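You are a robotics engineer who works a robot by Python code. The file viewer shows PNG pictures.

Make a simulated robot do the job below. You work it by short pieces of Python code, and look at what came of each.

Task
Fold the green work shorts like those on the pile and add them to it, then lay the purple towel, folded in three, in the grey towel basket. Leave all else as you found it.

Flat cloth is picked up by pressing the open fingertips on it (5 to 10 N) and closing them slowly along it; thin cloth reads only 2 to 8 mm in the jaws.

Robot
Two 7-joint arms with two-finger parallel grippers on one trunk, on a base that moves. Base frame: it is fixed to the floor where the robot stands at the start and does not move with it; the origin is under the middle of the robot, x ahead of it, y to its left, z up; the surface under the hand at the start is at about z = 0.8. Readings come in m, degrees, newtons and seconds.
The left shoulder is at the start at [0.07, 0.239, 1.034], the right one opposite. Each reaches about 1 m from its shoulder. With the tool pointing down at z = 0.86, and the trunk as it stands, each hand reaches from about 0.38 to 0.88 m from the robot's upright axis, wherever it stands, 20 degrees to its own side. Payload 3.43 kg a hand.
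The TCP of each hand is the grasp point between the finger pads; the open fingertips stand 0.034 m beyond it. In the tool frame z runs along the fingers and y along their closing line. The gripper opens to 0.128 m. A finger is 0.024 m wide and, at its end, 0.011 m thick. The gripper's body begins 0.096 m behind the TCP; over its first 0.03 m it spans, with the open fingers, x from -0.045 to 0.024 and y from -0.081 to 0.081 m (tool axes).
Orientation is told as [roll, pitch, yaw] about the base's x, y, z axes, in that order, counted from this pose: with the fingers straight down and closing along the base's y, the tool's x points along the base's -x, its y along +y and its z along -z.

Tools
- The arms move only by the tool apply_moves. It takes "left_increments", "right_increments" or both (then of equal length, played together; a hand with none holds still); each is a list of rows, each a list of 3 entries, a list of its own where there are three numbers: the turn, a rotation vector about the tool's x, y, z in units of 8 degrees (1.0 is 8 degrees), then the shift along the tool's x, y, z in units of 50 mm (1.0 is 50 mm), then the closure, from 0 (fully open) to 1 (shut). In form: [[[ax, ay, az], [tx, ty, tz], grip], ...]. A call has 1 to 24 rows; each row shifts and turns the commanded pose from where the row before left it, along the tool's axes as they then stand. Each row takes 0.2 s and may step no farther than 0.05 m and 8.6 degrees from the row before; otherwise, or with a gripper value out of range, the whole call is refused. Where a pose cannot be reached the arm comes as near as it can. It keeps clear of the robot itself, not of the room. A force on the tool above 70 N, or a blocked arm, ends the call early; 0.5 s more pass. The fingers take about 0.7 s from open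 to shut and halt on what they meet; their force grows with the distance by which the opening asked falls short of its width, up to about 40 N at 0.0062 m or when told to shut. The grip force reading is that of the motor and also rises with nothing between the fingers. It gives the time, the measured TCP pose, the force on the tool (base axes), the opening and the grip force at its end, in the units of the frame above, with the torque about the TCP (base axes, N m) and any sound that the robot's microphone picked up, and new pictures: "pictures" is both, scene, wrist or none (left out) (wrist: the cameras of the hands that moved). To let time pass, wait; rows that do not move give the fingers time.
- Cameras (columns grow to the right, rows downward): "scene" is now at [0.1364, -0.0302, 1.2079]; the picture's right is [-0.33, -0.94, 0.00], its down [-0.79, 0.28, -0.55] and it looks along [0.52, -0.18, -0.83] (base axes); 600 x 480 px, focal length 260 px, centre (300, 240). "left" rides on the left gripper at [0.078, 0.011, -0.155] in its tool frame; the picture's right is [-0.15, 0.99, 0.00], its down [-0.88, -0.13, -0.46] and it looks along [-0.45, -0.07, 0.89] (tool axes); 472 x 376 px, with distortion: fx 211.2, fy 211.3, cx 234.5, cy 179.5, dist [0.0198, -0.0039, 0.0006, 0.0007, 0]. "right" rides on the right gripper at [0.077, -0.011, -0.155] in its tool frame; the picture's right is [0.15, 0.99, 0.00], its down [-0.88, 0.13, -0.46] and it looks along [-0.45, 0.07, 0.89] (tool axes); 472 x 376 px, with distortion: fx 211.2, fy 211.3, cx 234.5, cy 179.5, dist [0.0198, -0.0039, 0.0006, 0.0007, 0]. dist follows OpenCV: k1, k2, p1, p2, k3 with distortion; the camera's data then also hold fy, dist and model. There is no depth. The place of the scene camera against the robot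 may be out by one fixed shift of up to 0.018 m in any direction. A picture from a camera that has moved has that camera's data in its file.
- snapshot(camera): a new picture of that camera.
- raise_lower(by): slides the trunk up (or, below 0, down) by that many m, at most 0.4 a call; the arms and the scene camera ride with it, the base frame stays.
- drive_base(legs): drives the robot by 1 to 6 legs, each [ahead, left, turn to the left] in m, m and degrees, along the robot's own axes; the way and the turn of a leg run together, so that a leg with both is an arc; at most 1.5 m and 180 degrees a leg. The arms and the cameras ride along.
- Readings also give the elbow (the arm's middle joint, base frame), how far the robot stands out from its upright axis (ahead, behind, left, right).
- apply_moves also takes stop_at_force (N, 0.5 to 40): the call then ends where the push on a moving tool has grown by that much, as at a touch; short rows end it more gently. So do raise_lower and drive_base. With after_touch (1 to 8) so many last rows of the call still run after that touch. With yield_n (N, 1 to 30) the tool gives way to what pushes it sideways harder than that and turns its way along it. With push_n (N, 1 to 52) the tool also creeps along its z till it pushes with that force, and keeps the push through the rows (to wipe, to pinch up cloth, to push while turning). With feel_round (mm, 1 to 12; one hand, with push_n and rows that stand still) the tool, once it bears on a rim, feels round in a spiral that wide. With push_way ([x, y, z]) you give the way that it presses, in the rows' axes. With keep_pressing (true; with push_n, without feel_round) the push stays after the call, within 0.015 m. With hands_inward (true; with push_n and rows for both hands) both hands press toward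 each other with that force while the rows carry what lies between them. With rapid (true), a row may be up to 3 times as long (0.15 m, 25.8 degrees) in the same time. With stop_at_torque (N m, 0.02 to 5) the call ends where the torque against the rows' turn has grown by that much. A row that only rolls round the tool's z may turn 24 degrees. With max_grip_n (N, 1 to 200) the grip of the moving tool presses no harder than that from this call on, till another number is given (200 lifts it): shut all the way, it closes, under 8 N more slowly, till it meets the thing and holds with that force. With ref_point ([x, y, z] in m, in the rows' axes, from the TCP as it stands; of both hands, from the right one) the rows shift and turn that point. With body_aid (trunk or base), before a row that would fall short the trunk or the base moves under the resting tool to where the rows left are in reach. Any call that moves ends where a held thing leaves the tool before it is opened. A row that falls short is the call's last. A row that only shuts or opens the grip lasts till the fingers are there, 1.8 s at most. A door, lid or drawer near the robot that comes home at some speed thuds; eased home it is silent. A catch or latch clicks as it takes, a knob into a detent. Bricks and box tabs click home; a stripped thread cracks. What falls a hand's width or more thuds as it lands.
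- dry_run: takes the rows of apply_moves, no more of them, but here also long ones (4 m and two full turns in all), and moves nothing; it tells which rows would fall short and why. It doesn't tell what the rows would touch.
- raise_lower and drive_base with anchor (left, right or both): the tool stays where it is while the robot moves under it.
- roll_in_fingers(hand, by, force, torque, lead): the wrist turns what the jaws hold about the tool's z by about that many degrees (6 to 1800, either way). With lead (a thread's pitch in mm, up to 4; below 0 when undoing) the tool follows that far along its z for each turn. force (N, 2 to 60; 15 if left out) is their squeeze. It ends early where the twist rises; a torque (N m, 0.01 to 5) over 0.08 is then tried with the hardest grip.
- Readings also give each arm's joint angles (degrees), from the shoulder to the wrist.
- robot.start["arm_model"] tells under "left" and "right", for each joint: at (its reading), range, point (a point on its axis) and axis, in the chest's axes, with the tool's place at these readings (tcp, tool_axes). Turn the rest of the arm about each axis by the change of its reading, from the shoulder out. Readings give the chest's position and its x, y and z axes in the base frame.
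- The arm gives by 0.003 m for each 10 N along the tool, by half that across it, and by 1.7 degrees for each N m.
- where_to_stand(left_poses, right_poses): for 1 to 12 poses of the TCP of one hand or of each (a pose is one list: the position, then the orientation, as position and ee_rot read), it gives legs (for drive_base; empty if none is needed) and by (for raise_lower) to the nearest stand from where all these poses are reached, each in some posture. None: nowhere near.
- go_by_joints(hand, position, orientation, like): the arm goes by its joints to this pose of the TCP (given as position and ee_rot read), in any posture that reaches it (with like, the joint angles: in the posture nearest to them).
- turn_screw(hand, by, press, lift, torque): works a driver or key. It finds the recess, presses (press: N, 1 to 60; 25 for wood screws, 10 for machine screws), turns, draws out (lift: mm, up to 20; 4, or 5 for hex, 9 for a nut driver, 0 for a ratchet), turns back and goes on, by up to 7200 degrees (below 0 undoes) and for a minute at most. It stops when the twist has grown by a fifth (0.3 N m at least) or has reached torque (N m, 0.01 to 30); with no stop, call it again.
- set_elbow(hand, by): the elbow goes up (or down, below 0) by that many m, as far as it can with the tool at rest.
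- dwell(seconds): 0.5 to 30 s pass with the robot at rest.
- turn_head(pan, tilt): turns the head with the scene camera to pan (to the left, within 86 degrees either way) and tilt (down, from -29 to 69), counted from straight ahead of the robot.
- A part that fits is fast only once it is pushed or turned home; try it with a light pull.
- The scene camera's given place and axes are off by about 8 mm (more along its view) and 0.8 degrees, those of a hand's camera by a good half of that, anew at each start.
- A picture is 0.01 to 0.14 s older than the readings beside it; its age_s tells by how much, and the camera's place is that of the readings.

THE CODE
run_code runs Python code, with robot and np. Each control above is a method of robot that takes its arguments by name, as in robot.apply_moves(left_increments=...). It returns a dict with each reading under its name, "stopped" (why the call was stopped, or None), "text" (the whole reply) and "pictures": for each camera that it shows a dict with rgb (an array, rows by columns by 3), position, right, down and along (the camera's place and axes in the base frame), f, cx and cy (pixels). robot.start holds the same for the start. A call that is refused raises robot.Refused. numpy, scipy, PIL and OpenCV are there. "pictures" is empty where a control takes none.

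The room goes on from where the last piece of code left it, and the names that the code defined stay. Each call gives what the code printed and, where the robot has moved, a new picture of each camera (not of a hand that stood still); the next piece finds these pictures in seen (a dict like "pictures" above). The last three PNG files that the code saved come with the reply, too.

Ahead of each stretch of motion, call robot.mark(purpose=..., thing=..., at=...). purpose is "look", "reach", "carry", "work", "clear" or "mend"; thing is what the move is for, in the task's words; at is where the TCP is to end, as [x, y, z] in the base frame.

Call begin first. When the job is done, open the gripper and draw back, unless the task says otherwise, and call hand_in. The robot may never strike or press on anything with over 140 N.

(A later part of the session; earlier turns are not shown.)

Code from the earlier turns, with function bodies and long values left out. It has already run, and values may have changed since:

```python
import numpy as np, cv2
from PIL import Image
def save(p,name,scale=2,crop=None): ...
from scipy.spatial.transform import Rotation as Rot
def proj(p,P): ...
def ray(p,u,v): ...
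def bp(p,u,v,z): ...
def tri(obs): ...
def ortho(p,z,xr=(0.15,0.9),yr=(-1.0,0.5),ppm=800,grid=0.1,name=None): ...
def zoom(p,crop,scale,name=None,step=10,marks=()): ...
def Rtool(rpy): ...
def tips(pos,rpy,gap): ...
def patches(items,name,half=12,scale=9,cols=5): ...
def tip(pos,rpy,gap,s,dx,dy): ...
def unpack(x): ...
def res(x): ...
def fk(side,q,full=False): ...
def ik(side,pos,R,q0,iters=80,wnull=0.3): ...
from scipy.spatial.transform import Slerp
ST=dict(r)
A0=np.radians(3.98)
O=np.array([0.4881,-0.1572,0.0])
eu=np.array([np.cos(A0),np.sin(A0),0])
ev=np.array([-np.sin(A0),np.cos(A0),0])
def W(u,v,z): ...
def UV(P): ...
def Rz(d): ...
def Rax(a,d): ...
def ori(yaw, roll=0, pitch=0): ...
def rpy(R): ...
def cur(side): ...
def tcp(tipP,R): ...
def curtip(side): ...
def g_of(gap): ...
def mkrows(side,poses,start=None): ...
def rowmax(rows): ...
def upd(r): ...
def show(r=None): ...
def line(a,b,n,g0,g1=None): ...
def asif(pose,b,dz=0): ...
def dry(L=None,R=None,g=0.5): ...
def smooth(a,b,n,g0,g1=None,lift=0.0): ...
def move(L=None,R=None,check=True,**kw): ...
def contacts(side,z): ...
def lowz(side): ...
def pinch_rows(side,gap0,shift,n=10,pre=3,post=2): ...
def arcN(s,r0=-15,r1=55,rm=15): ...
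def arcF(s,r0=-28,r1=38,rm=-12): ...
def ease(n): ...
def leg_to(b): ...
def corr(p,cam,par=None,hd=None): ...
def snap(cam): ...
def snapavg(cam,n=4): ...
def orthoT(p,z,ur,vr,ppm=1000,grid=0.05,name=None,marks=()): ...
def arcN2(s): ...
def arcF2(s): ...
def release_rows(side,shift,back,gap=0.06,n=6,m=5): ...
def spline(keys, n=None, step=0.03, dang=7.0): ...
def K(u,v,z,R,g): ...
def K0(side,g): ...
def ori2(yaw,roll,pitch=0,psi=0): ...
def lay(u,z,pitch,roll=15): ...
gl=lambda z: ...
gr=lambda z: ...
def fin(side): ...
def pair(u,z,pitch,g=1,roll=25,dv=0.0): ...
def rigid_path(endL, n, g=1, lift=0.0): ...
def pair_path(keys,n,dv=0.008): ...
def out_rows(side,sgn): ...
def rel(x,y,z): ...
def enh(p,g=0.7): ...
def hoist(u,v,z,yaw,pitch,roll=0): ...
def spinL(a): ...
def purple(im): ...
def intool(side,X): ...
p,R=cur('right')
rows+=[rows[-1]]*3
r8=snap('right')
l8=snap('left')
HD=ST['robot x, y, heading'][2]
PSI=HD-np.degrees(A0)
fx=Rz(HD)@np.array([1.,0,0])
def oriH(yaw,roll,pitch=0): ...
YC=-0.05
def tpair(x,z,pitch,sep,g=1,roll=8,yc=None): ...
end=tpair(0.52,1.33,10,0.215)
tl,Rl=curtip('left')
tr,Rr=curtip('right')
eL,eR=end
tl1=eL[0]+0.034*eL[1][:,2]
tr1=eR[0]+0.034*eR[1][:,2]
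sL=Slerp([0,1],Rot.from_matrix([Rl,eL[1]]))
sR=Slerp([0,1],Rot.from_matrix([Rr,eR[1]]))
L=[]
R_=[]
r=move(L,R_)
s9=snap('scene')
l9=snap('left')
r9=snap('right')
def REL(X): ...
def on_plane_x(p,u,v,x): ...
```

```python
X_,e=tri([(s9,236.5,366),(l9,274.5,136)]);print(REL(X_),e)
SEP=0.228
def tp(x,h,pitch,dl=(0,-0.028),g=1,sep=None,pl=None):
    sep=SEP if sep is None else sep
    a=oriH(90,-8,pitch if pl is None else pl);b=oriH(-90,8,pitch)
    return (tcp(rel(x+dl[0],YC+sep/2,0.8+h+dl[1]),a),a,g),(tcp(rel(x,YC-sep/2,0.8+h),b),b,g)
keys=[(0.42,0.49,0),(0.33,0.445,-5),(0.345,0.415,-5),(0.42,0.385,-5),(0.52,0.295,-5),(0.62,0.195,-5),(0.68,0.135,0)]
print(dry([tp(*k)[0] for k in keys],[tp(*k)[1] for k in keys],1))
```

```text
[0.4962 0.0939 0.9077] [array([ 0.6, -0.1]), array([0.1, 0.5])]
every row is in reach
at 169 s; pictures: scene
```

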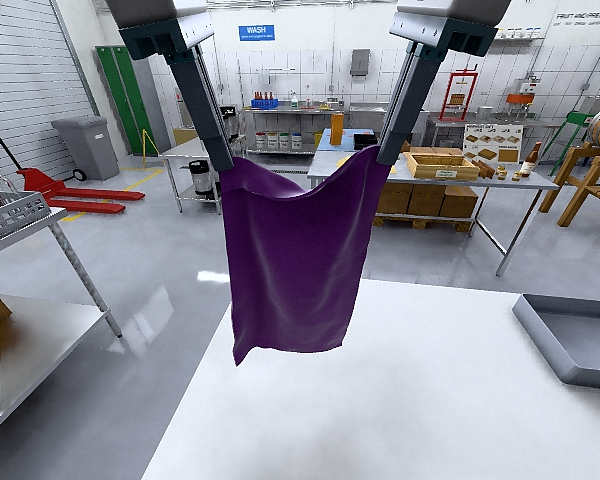

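```python
robot.mark(purpose='work',thing='purple towel, lay it flat',at=tp(0.69,0.15,0)[1][0].tolist())
upd(robot.turn_head(pan=-5,tilt=58))
def tpath(keys,n):
    return spline([K0('left',1)]+[tp(*k)[0] for k in keys],n),spline([K0('right',1)]+[tp(*k)[1] for k in keys],n)
L,R_=tpath([(0.42,0.505,2),(0.335,0.468,-5)],14)
r=move(L,R_)
if r is not None and r['stopped'] is None:
    L,R_=tpath([(0.362,0.443,-5),(0.44,0.40,-5),(0.535,0.31,-5),(0.63,0.213,-5),(0.685,0.155,0)],24)
    r=move(L,R_)
show(r)
s9=snap('scene');l9=snap('left');r9=snap('right')
def orthoR(p,z,xr,yr,ppm=1500,grid=0.05,name=None,marks=()):
    global O,eu,ev
    keep=(O,eu,ev); O,eu,ev=rel(0,0,0),Rz(ST['robot x, y, heading'][2])@np.array([1.,0,0]),Rz(ST['robot x, y, heading'][2])@np.array([0,1.,0])
    try: return orthoT(p,z,xr,yr,ppm,grid,name,marks)
    finally: O,eu,ev=keep
orthoR(s9,0.803,(0.28,0.85),(-0.3,0.2),name='a.png')
```

```text
stopped: None  t 180.8
   left joints allow a turn about the tool's z of : [140.0, -200.0]
   right joints allow a turn about the tool's z of : [230.0, -130.0]
left tip [0.6222 0.2595 0.9257] uv [0.1627 0.4064] rpy [0.3, 8.1, 106.1] F [-0.2, -0.1, 0.4] gap 0.0052 gf 4.2 q [87.8, 22.6, -92.1, 81.6, -87.4, 79.9, -31.5] elb [0.338, 0.5, 1.216]
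right tip [0.6873 0.0424 0.9547] uv [0.2125 0.1853] rpy [-0.1, 7.6, -73.5] F [-0.2, 0.0, 0.0] gap 0.0029 gf 30.6 q [103.3, 30.4, -113.7, 85.2, -71.7, 68.7, -41.2] elb [0.534, -0.281, 1.309]
base [-0.0174, 0.0085, 16.3] chest [-0.0096, 0.0089, 1.2325]
at 181 s; pictures: scene, right, left, a.png
```

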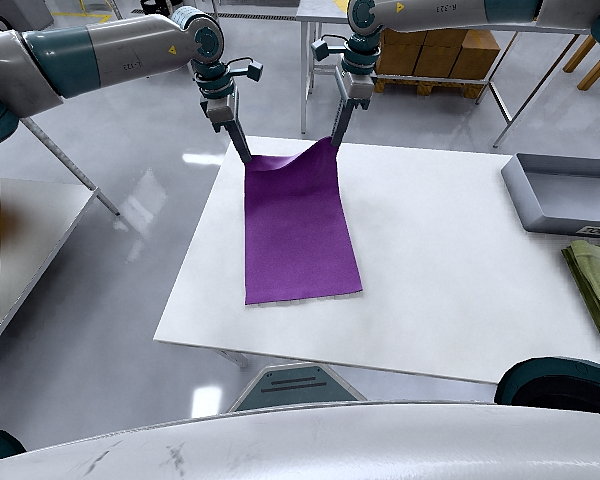

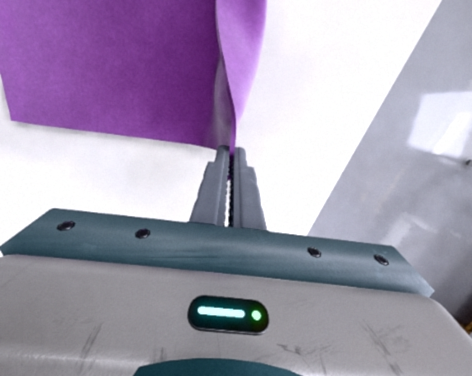

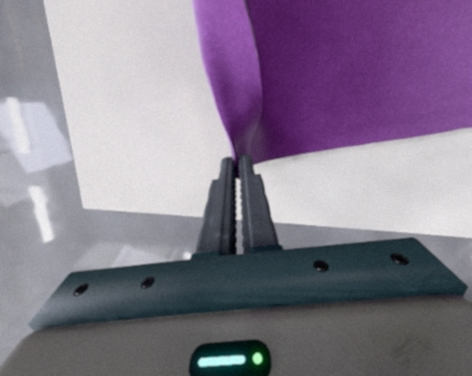

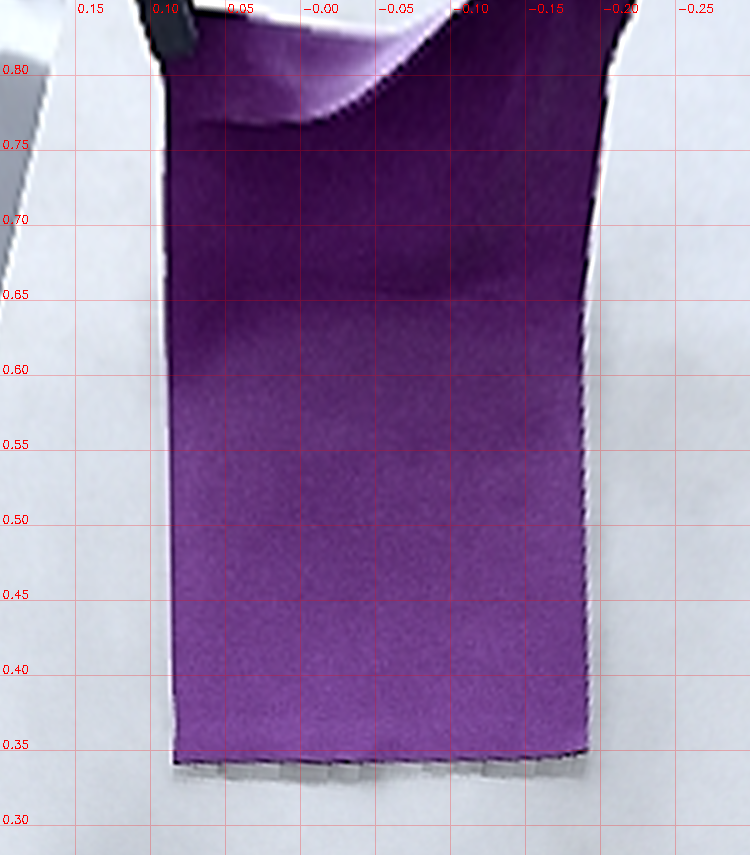

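```python
print('hem R',REL(bp(r9,11,121,0.803)))
def tq(xl,hl,pl,xr,hr,pr,g=1,yl=0.068,yr=-0.170):
    a=oriH(90,-8,pl);b=oriH(-90,8,pr)
    return (tcp(rel(xl,yl,0.8+hl),a),a,g),(tcp(rel(xr,yr,0.8+hr),b),b,g)
def qpath(keys,n):
    return spline([K0('left',1)]+[tq(*k)[0] for k in keys],n),spline([K0('right',1)]+[tq(*k)[1] for k in keys],n)
L,R_=qpath([(0.655,0.116,0,0.65,0.14,8),(0.61,0.082,-5,0.595,0.092,22),(0.572,0.048,-10,0.556,0.045,32)],13)
robot.mark(purpose='work',thing='purple towel, first fold',at=R_[-1][0].tolist())
r=move(L,R_); show(r)
s9=snap('scene');l9=snap('left');r9=snap('right')
zoom(enh(s9,0.7),(220,150,390,320),6,'a.png')
Image.fromarray(np.hstack([zoom(enh(l9,0.7),(120,0,340,210),3),zoom(enh(r9,0.7),(130,0,350,210),3)])).save('b.png')
```

```text
hem R [ 0.3464 -0.1918  0.803 ]
stopped: None  t 184.0
   left joints allow a turn about the tool's z of : [140.0, -210.0]
   right joints allow a turn about the tool's z of : [230.0, -210.0]
left tip [0.5127 0.2336 0.8481] uv [0.0517 0.3881] rpy [9.9, 8.0, 107.6] F [0.8, -0.3, 1.1] gap 0.0052 gf 3.8 q [81.5, 27.1, -95.6, 94.8, -86.4, 77.3, -22.9] elb [0.314, 0.5261, 1.171]
right tip [0.5636 0.0017 0.8451] uv [0.0863 0.1533] rpy [32.3, 7.2, -69.6] F [-0.5, -2.7, 0.1] gap 0.0029 gf 31.0 q [91.0, 42.9, -123.0, 132.9, -149.4, 64.7, 18.2] elb [0.514, -0.37, 1.22]
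base [-0.0174, 0.0085, 16.3] chest [-0.0108, 0.0083, 1.2322]
at 184 s; pictures: scene, right, left, a.png, b.png
```

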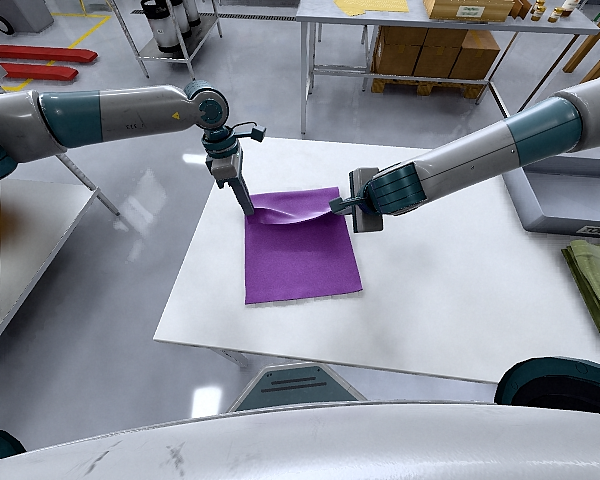

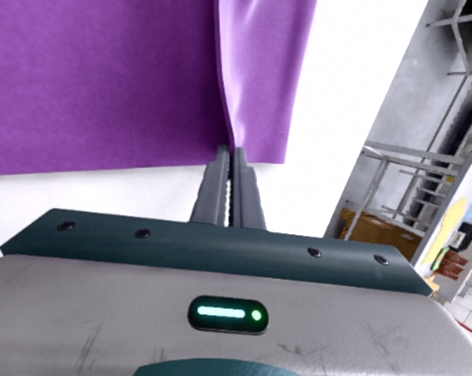

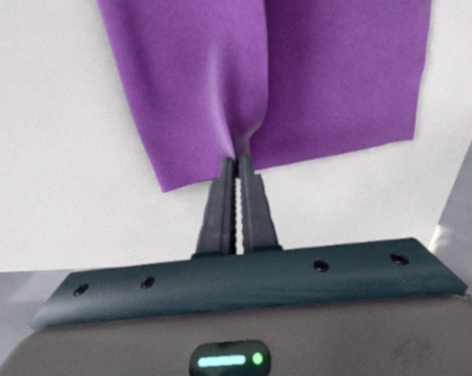

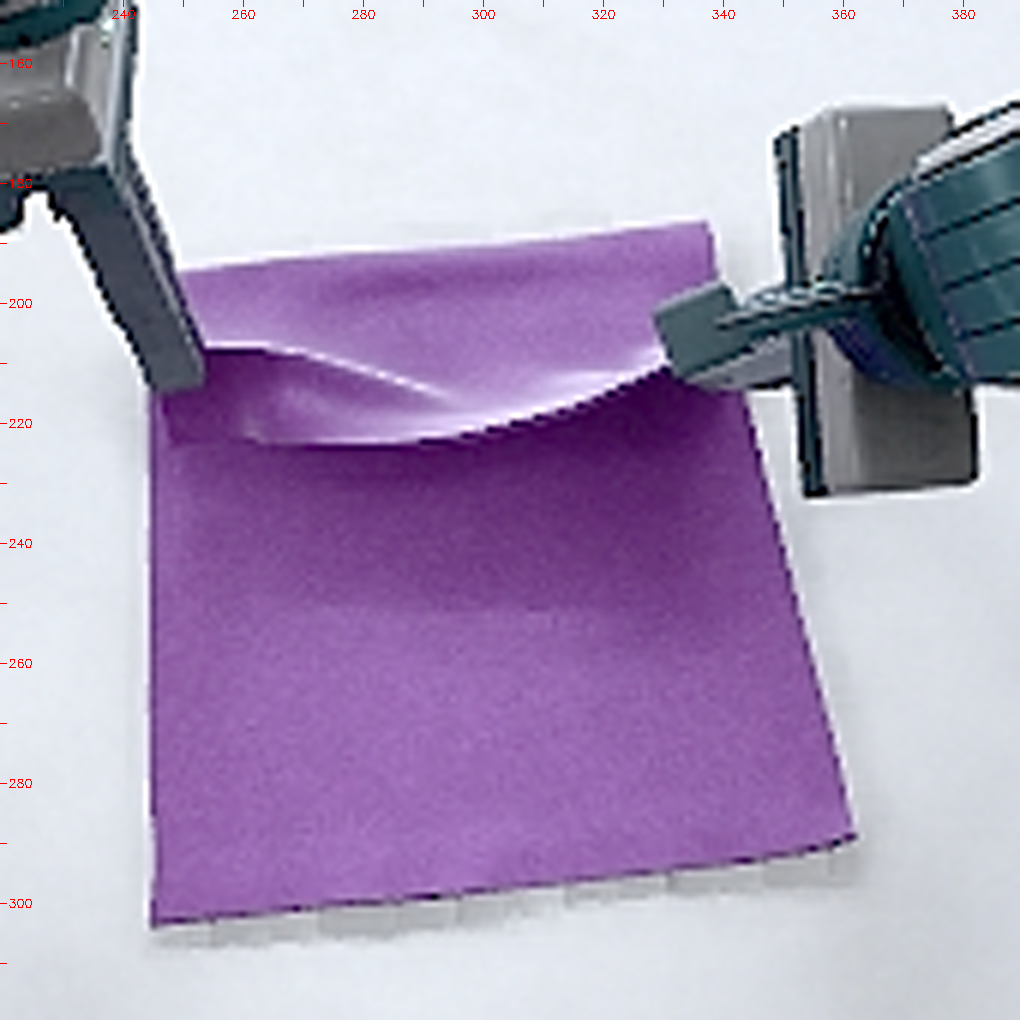

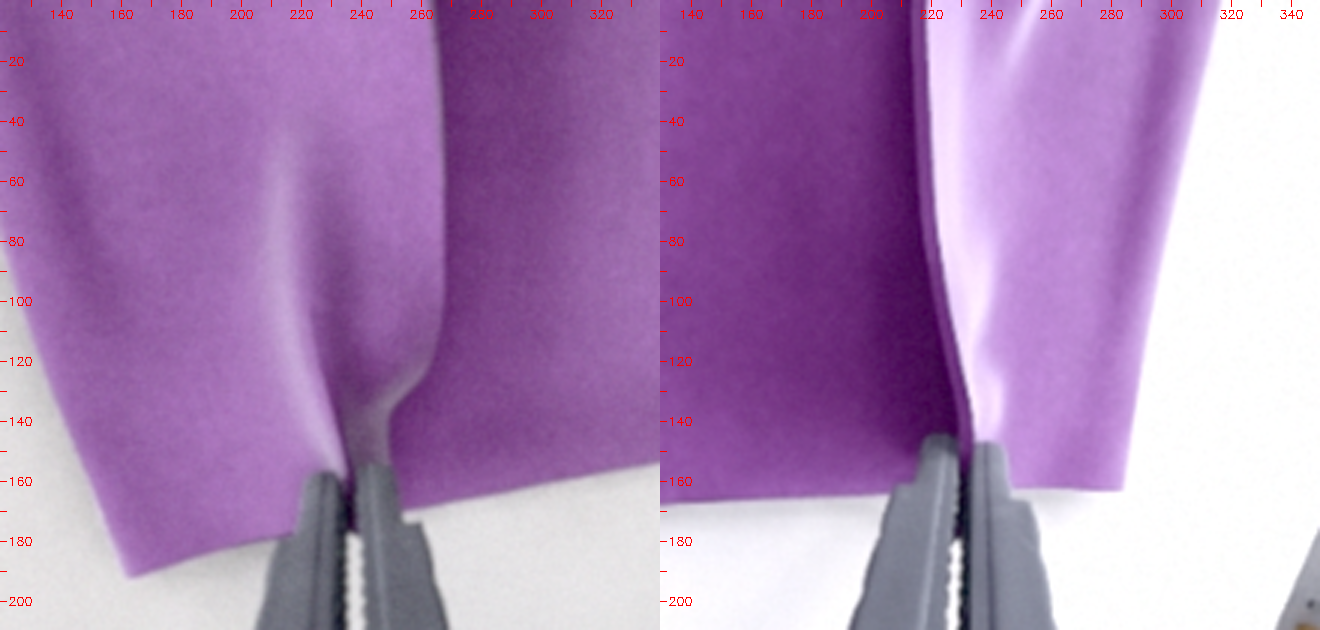

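```python
for n,o in [('apex L',[(l9,163,191.5)]),('apex R',[(r9,283.5,162.5),(s9,337.5,187)]),('hem L',[(l9,414,139),(s9,245,303.5)])]:
    print(n,REL(tri(o)[0]) if len(o)>1 else REL(bp(*o[0],0.812)))
orthoR(s9,0.81,(0.28,0.85),(-0.3,0.2),name='a.png')
```

```text
apex L [0.6549 0.0892 0.812 ]
apex R [ 0.6579 -0.1841  0.8216]
hem L [0.3413 0.0836 0.8062]
at 184 s; pictures: a.png
```

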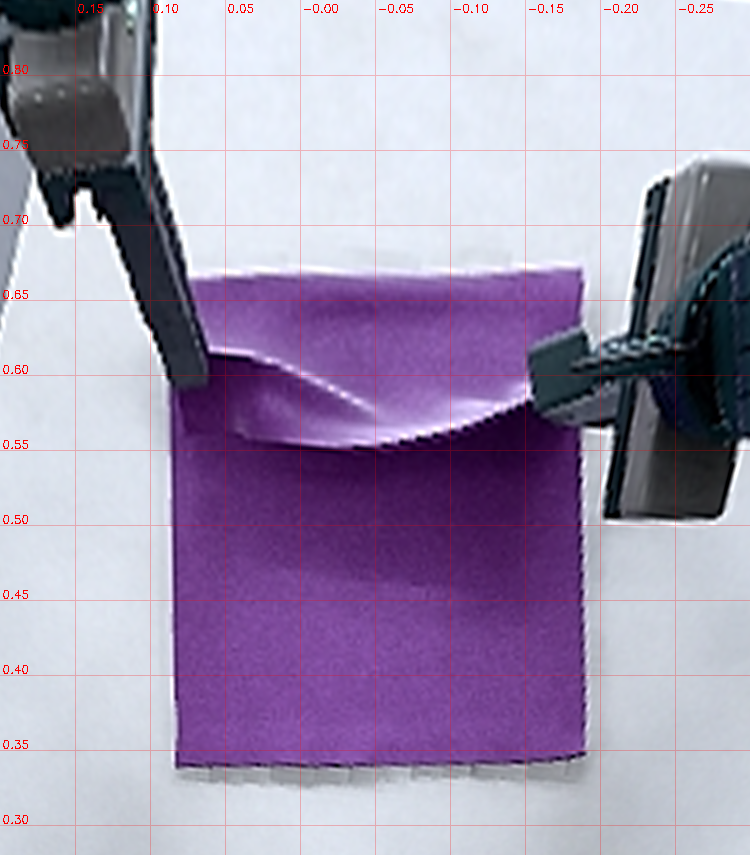

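```python
G30=g_of(0.034)
a=tq(0.570,0.036,-10,0.546,0.024,32)
b=tq(0.566,0.038,-10,0.545,0.031,32,g=G30)
c=tq(0.545,0.085,-5,0.50,0.085,22,g=G30)
L=spline([K0('left',1),a[0]],3)+line(a[0],b[0],4,0.95,G30)+spline([b[0],c[0]],5)
R_=spline([K0('right',1),a[1]],3)+line(a[1],b[1],4,0.97,G30)+spline([b[1],c[1]],5)
robot.mark(purpose='clear',thing='purple towel, first fold',at=c[1][0].tolist())
r=move(L,R_); show(r)
s9=snap('scene');l9=snap('left');r9=snap('right')
zoom(enh(s9,0.7),(220,150,390,320),6,'a.png')
Image.fromarray(np.hstack([orthoR(enh(p),0.808,(0.3,0.72),(-0.25,0.15),1400) for p in(l9,r9)])).save('b.png')
```

```text
stopped: None  t 187.1
   left joints allow a turn about the tool's z of : [150.0, -180.0]
   right joints allow a turn about the tool's z of : [200.0, -200.0]
left tip [0.4868 0.2276 0.8845] uv [0.0254 0.3839] rpy [5.0, 8.3, 107.0] F [0.0, 0.2, 0.4] gap 0.0339 gf 0.0 q [84.9, 30.3, -95.6, 106.5, -90.0, 76.5, -14.0] elb [0.301, 0.545, 1.195]
right tip [ 0.5102 -0.0145  0.8847] uv [0.0319 0.1409] rpy [22.2, 7.0, -70.9] F [-1.4, -2.2, -0.6] gap 0.0336 gf 0.1 q [96.9, 44.5, -119.3, 139.0, -130.6, 66.8, 13.7] elb [0.509, -0.38, 1.256]
base [-0.0174, 0.0085, 16.3] chest [-0.0108, 0.0085, 1.2325]
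at 187 s; pictures: scene, right, left, a.png, b.png
```

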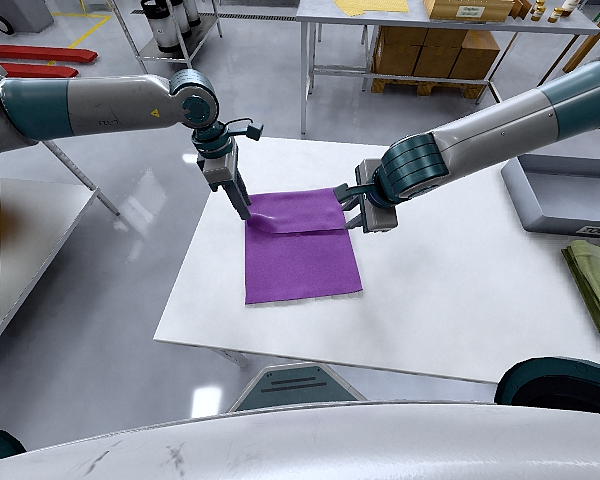

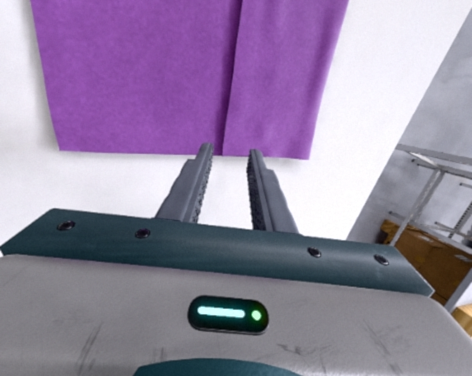

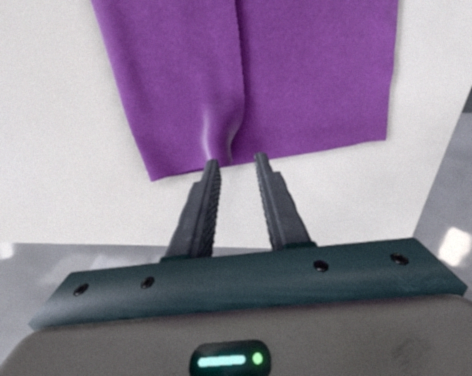

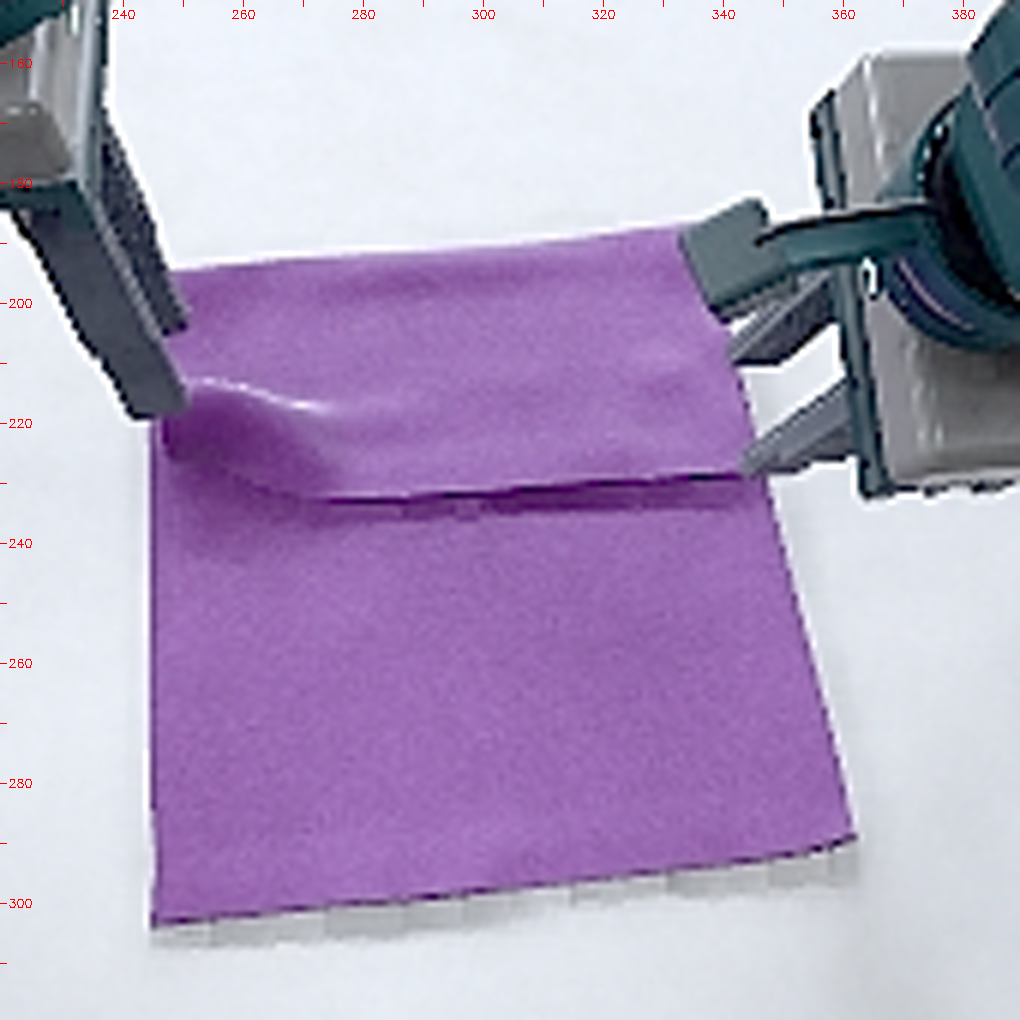

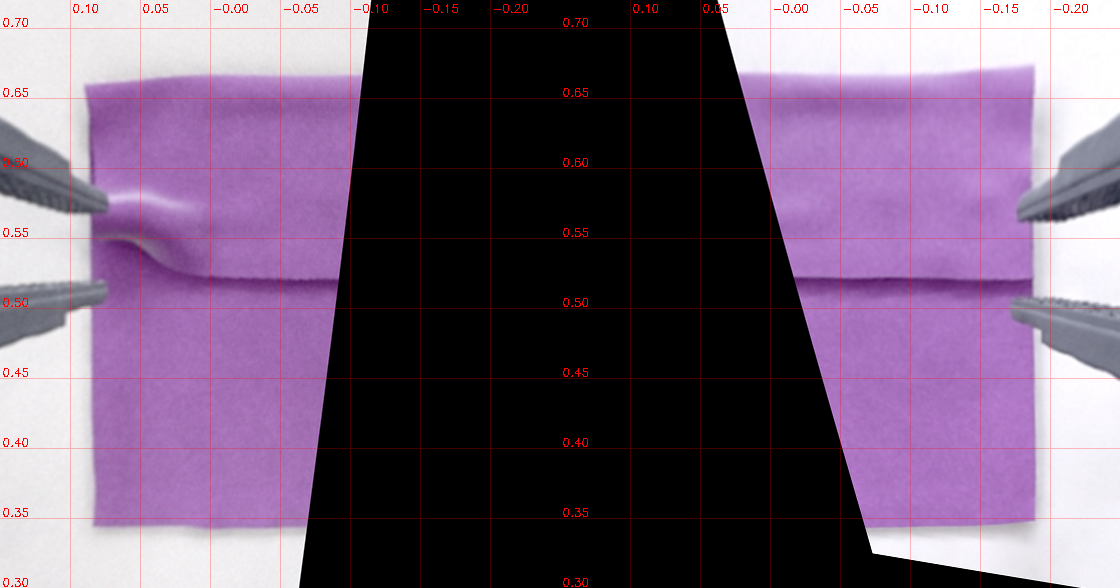

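```python
l9=snapavg('left',6);s9=snapavg('scene',6);r9=snapavg('right',4)
zoom(enh(l9,0.7),(180,80,280,190),9,'a.png')
zoom(enh(s9,0.6),(232,195,292,245),16,'b.png')
for n,o in [('corner',[(l9,231,162),(s9,246.5,225.5)]),('top',[(l9,206,140),(s9,253,213)])]:
    X_,e=tri(o);print(n,REL(X_),e)
```

```text
corner [0.5507 0.0793 0.8169] [array([0. , 0.3]), array([0.2, 0. ])]
top [0.5748 0.0517 0.8373] [array([1.5, 6.5]), array([ 2.8, -0.1])]
at 187 s; pictures: a.png, b.png
```

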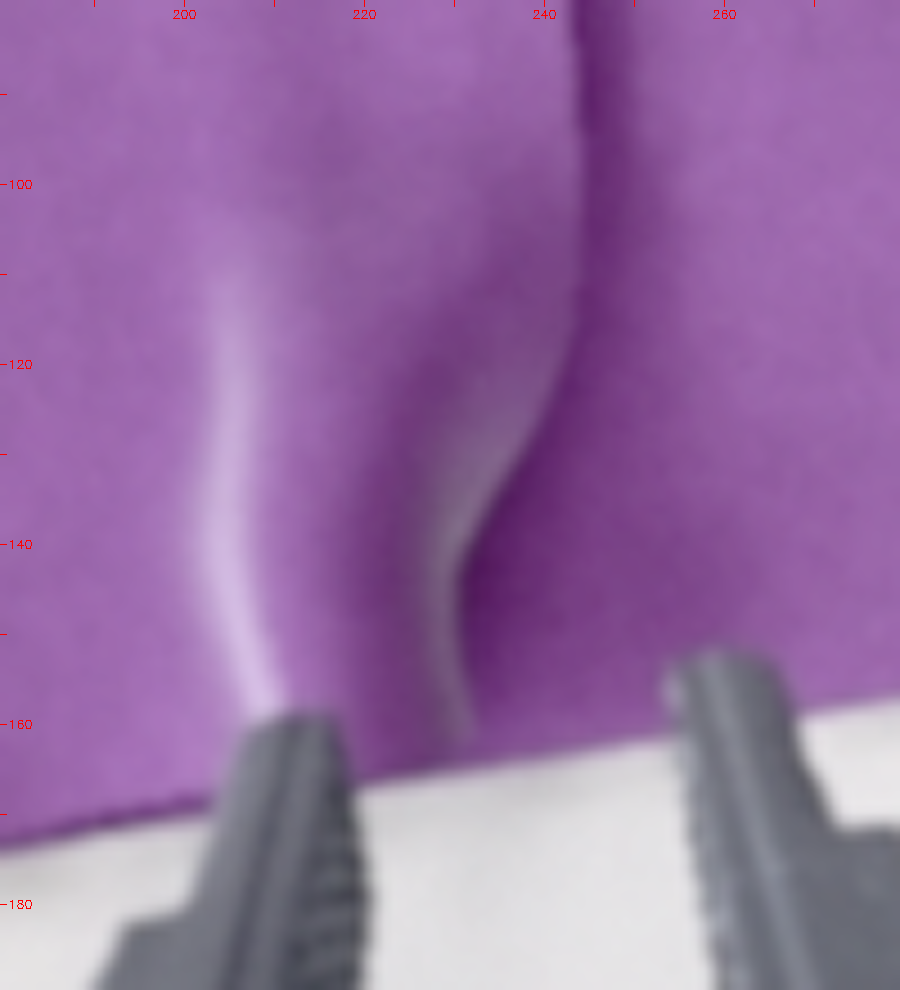

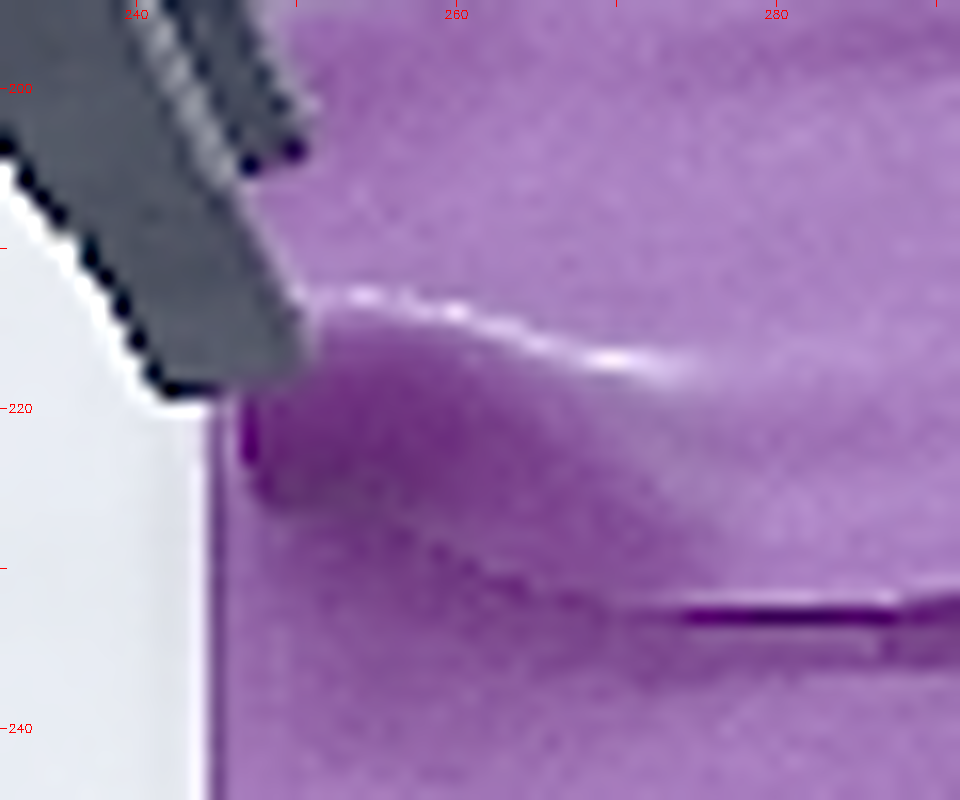

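```python
RS=oriH(0,-58,0); GS=g_of(0.05)
def scoop(x,y,z):   # x: finger centre, y: leading corner of lower finger, z: lowest corner
    lead=rel(x,y,z+0.011*np.sin(np.radians(58))); return (tcp(lead-RS[:,1]*0.025,RS),RS,GS)
mid=oriH(45,-35,0)
L=spline([K0('left',G30),(tcp(rel(0.56,0.095,0.885),mid),mid,GS),scoop(0.572,0.097,0.809)],19)
RRh=oriH(-90,10,0); G36=g_of(0.036)
R_=spline([K0('right',G30),(tcp(rel(0.376,-0.168,0.85),RRh),RRh,G36)],19)
print(rowmax(mkrows('left',L)))
robot.mark(purpose='mend',thing='purple towel, curled corner of the first flap',at=scoop(0.572,0.06,0.8055)[0].tolist())
r=move(L,R_); show(r)
l9=snapavg('left',4);s9=snapavg('scene',4)
def lowfinger(x,y,z):
    p,R,_=scoop(x,y,z); return np.array([p+R@np.array([dx,0.025+dy,0.034]) for dx in(-.012,.012) for dy in(0,.011)])
zoom(enh(l9,0.6),(170,80,340,220),6,'a.png',marks=proj(l9,lowfinger(0.572,0.078,0.8055)))
```

```text
(np.float64(6.791858833505622), np.float64(0.007856322531895285))
stopped: None  t 192.2
   left joints allow a turn about the tool's z of : [10.0, -360.0]
   right joints allow a turn about the tool's z of : [170.0, -190.0]
left tip [0.508  0.2493 0.8401] uv [0.048  0.4042] rpy [-57.7, 0.3, 16.7] F [-0.3, -0.1, 0.3] gap 0.0499 gf 0.0 q [52.1, 48.1, -72.5, 97.4, -63.5, 45.9, -157.9] elb [0.141, 0.613, 1.049]
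right tip [ 0.3912 -0.0478  0.8498] uv [-0.0891  0.1159] rpy [0.0, 10.1, -73.6] F [0.1, -0.1, -0.3] gap 0.0368 gf 0.0 q [94.8, 46.1, -121.5, 141.9, -112.7, 60.5, 9.1] elb [0.504, -0.392, 1.241]
base [-0.0174, 0.0085, 16.3] chest [-0.0117, 0.0089, 1.2312]
at 192 s; pictures: scene, right, left, a.png
```

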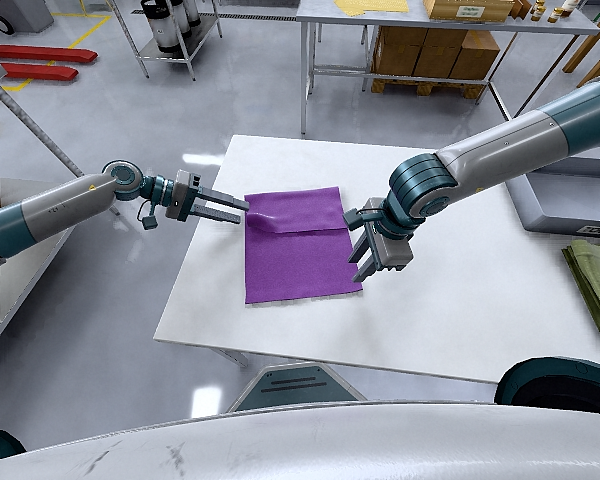

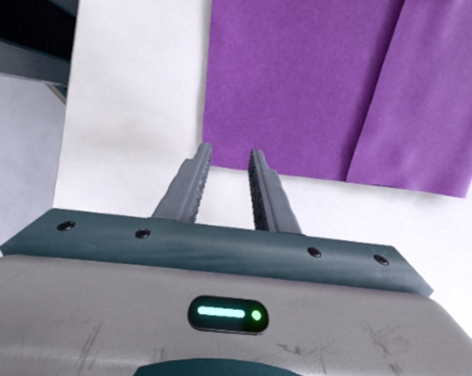

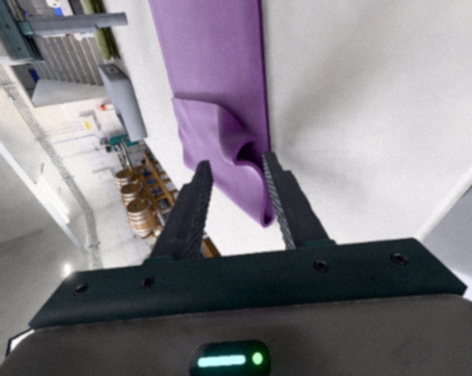

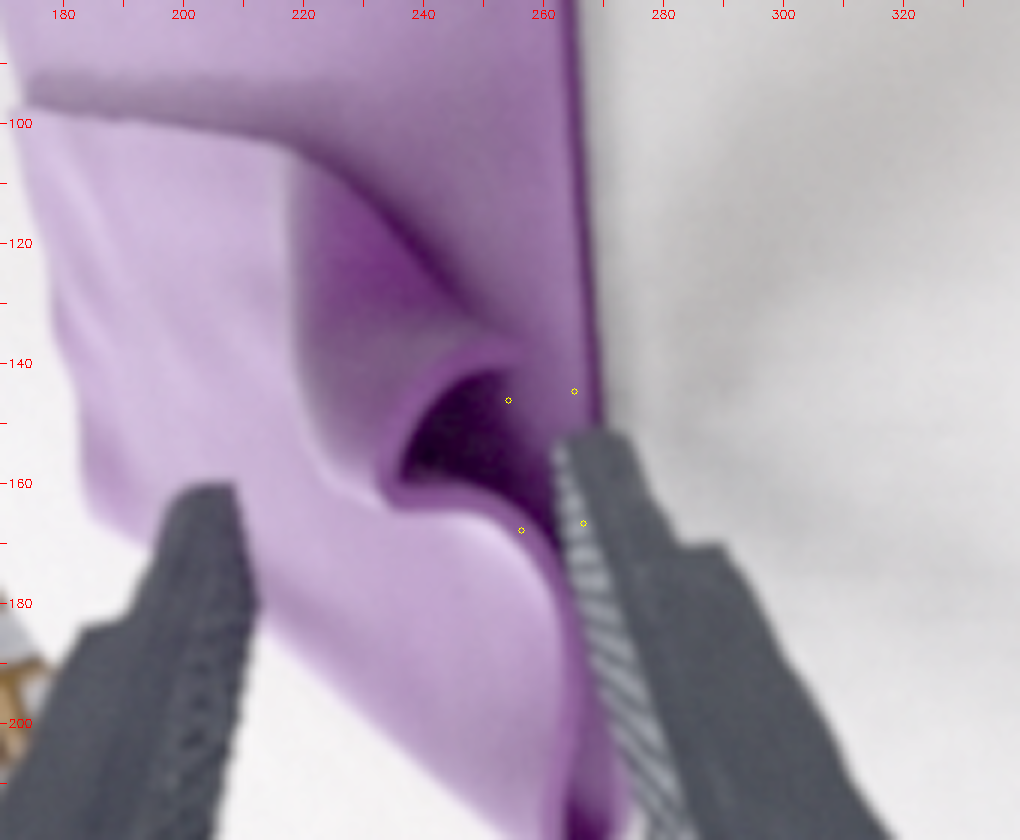

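```python
L=spline([K0('left',GS),scoop(0.5675,0.088,0.806),scoop(0.5675,0.062,0.8055)],6)
r=move(L,None); show(r)
l9=snap('left');s9=snap('scene')
Image.fromarray(np.hstack([zoom(enh(l9,0.6),(190,80,310,220),5),zoom(enh(s9,0.6),(215,180,285,250),10)])).save('a.png')
```

```text
stopped: None  t 194.1
   left joints allow a turn about the tool's z of : [20.0, -360.0]
left tip [0.5137 0.2151 0.8356] uv [0.0513 0.3696] rpy [-57.8, -0.1, 16.2] F [-0.8, 0.6, 0.2] gap 0.0499 gf 0.1 q [52.5, 45.0, -74.0, 98.3, -67.2, 43.4, -154.3] elb [0.158, 0.6, 1.041]
right tip [ 0.3911 -0.0473  0.8503] uv [-0.0892  0.1164] rpy [0.1, 10.1, -73.6] F [0.5, 0.0, -0.6] gap 0.0368 gf 0.1 q [94.8, 46.0, -121.4, 141.9, -112.6, 60.5, 9.2] elb [0.504, -0.391, 1.241]
base [-0.0174, 0.0085, 16.3] chest [-0.0118, 0.0089, 1.2312]
at 194 s; pictures: scene, left, a.png
```

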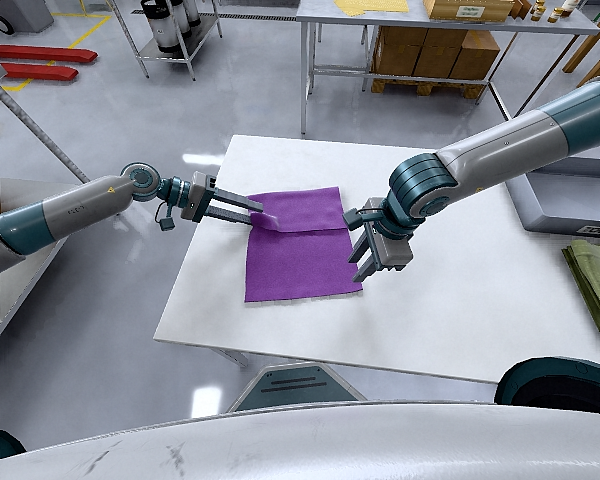

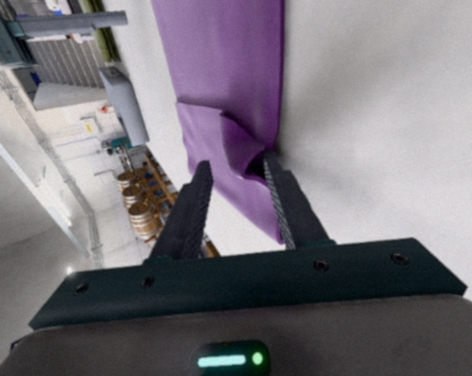

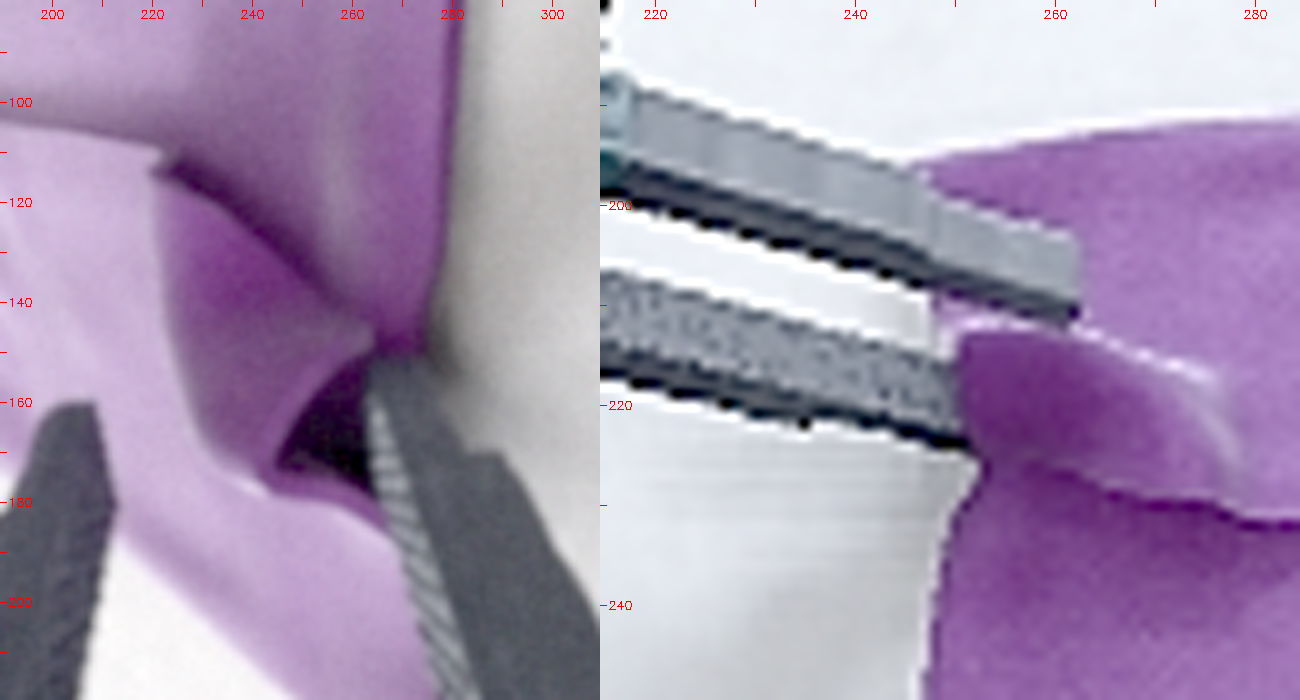

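```python
L=spline([K0('left',GS),scoop(0.569,0.063,0.812),scoop(0.569,0.052,0.8135),scoop(0.563,0.050,0.823),scoop(0.545,0.053,0.826)],9)
r=move(L,None); show(r)
l9=snap('left');s9=snap('scene')
Image.fromarray(np.hstack([zoom(enh(l9,0.6),(190,80,310,220),5),zoom(enh(s9,0.6),(225,180,295,250),10)])).save('a.png')
```

```text
stopped: None  t 196.3
   left joints allow a turn about the tool's z of : [20.0, -360.0]
left tip [0.4945 0.1998 0.8561] uv [0.0311 0.3557] rpy [-58.3, 0.0, 16.2] F [0.1, 0.1, 0.0] gap 0.0499 gf 0.0 q [54.2, 47.0, -76.1, 104.5, -69.4, 40.4, -148.9] elb [0.153, 0.61, 1.053]
right tip [ 0.3911 -0.0474  0.8503] uv [-0.0892  0.1163] rpy [0.1, 10.1, -73.6] F [0.5, 0.2, -1.1] gap 0.0368 gf 0.1 q [94.8, 46.0, -121.4, 141.9, -112.7, 60.5, 9.2] elb [0.504, -0.391, 1.241]
base [-0.0174, 0.0085, 16.3] chest [-0.0119, 0.0089, 1.2314]
at 196 s; pictures: scene, left, a.png
```

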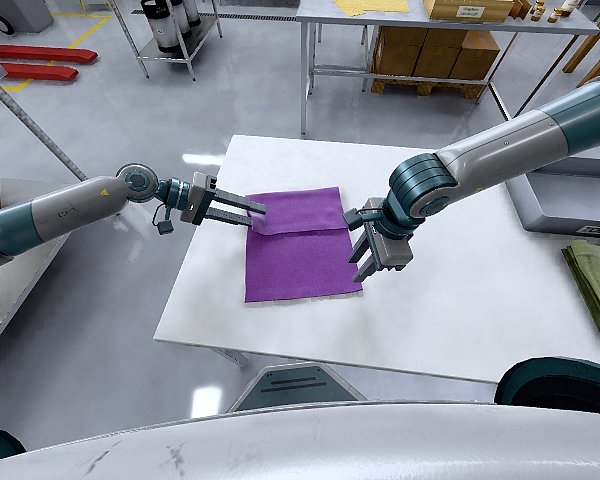

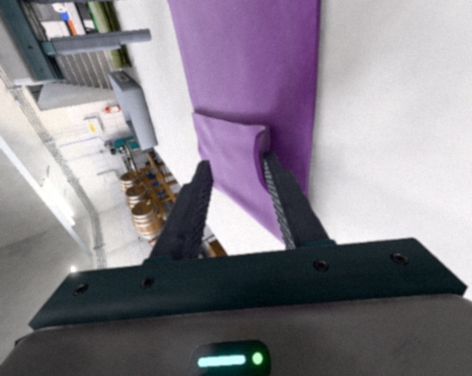

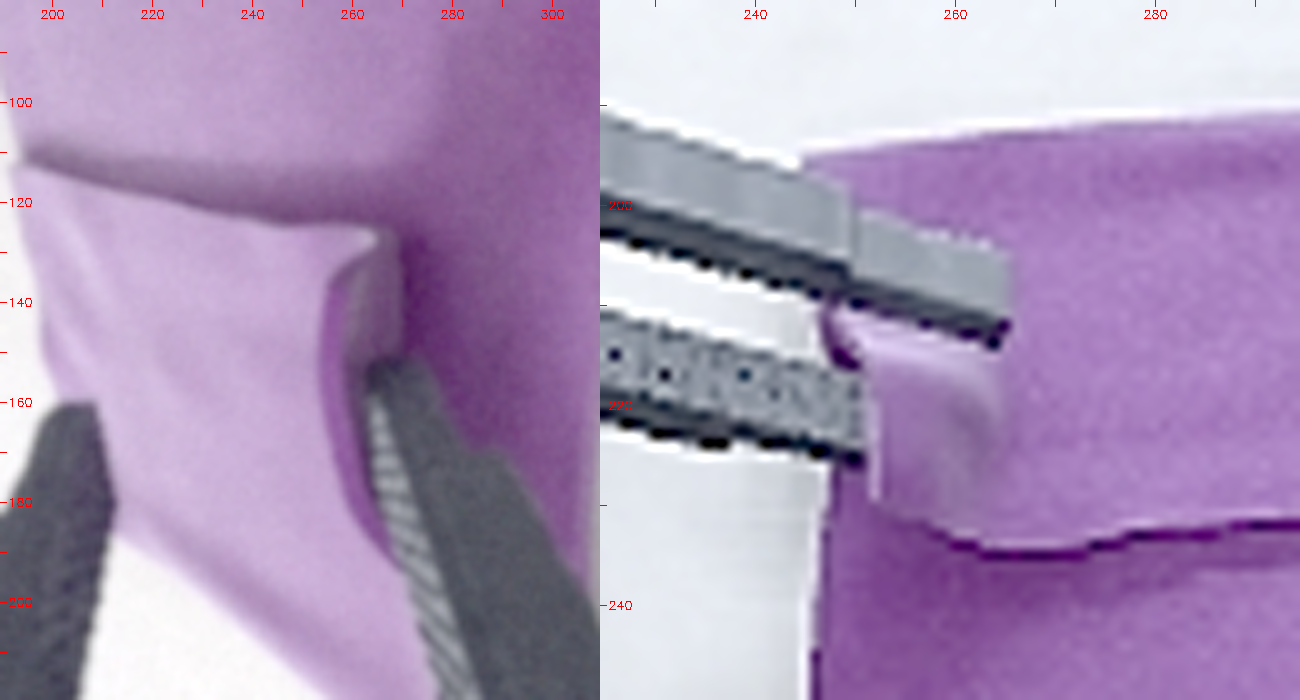

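```python
RLh=oriH(90,-10,0); G40=g_of(0.04)
mid=oriH(40,-38,0)
L=spline([K0('left',GS),scoop(0.541,0.075,0.818),scoop(0.536,0.105,0.819),(tcp(rel(0.47,0.10,0.875),mid),mid,GS),(tcp(rel(0.376,0.066,0.845),RLh),RLh,G40)],24)
print(rowmax(mkrows('left',L)))
robot.mark(purpose='reach',thing='purple towel, hem corners',at=L[-1][0].tolist())
r=move(L,None); show(r)
s9=snapavg('scene');l9=snapavg('left');r9=snapavg('right')
Image.fromarray(np.hstack([orthoR(enh(p),0.805,(0.3,0.72),(-0.25,0.15),1200) for p in(l9,s9,r9)])).save('b.png')
```

```text
(np.float64(5.925896100755289), np.float64(0.019359750933819527))
stopped: None  t 201.6
   left joints allow a turn about the tool's z of : [220.0, -170.0]
left tip [0.325  0.1772 0.8455] uv [-0.1395  0.3449] rpy [-0.3, 10.1, 105.9] F [0.2, 0.7, 0.7] gap 0.0409 gf 0.2 q [68.2, 33.6, -89.8, 138.1, -113.9, 85.7, 13.1] elb [0.26, 0.556, 1.093]
right tip [ 0.3913 -0.0478  0.8502] uv [-0.089   0.1159] rpy [0.1, 10.1, -73.6] F [0.4, -0.1, -1.1] gap 0.0368 gf 0.0 q [94.7, 46.0, -121.4, 141.9, -112.7, 60.5, 9.2] elb [0.504, -0.391, 1.241]
base [-0.0174, 0.0085, 16.4] chest [-0.0116, 0.0081, 1.2317]
at 202 s; pictures: scene, left, b.png
```

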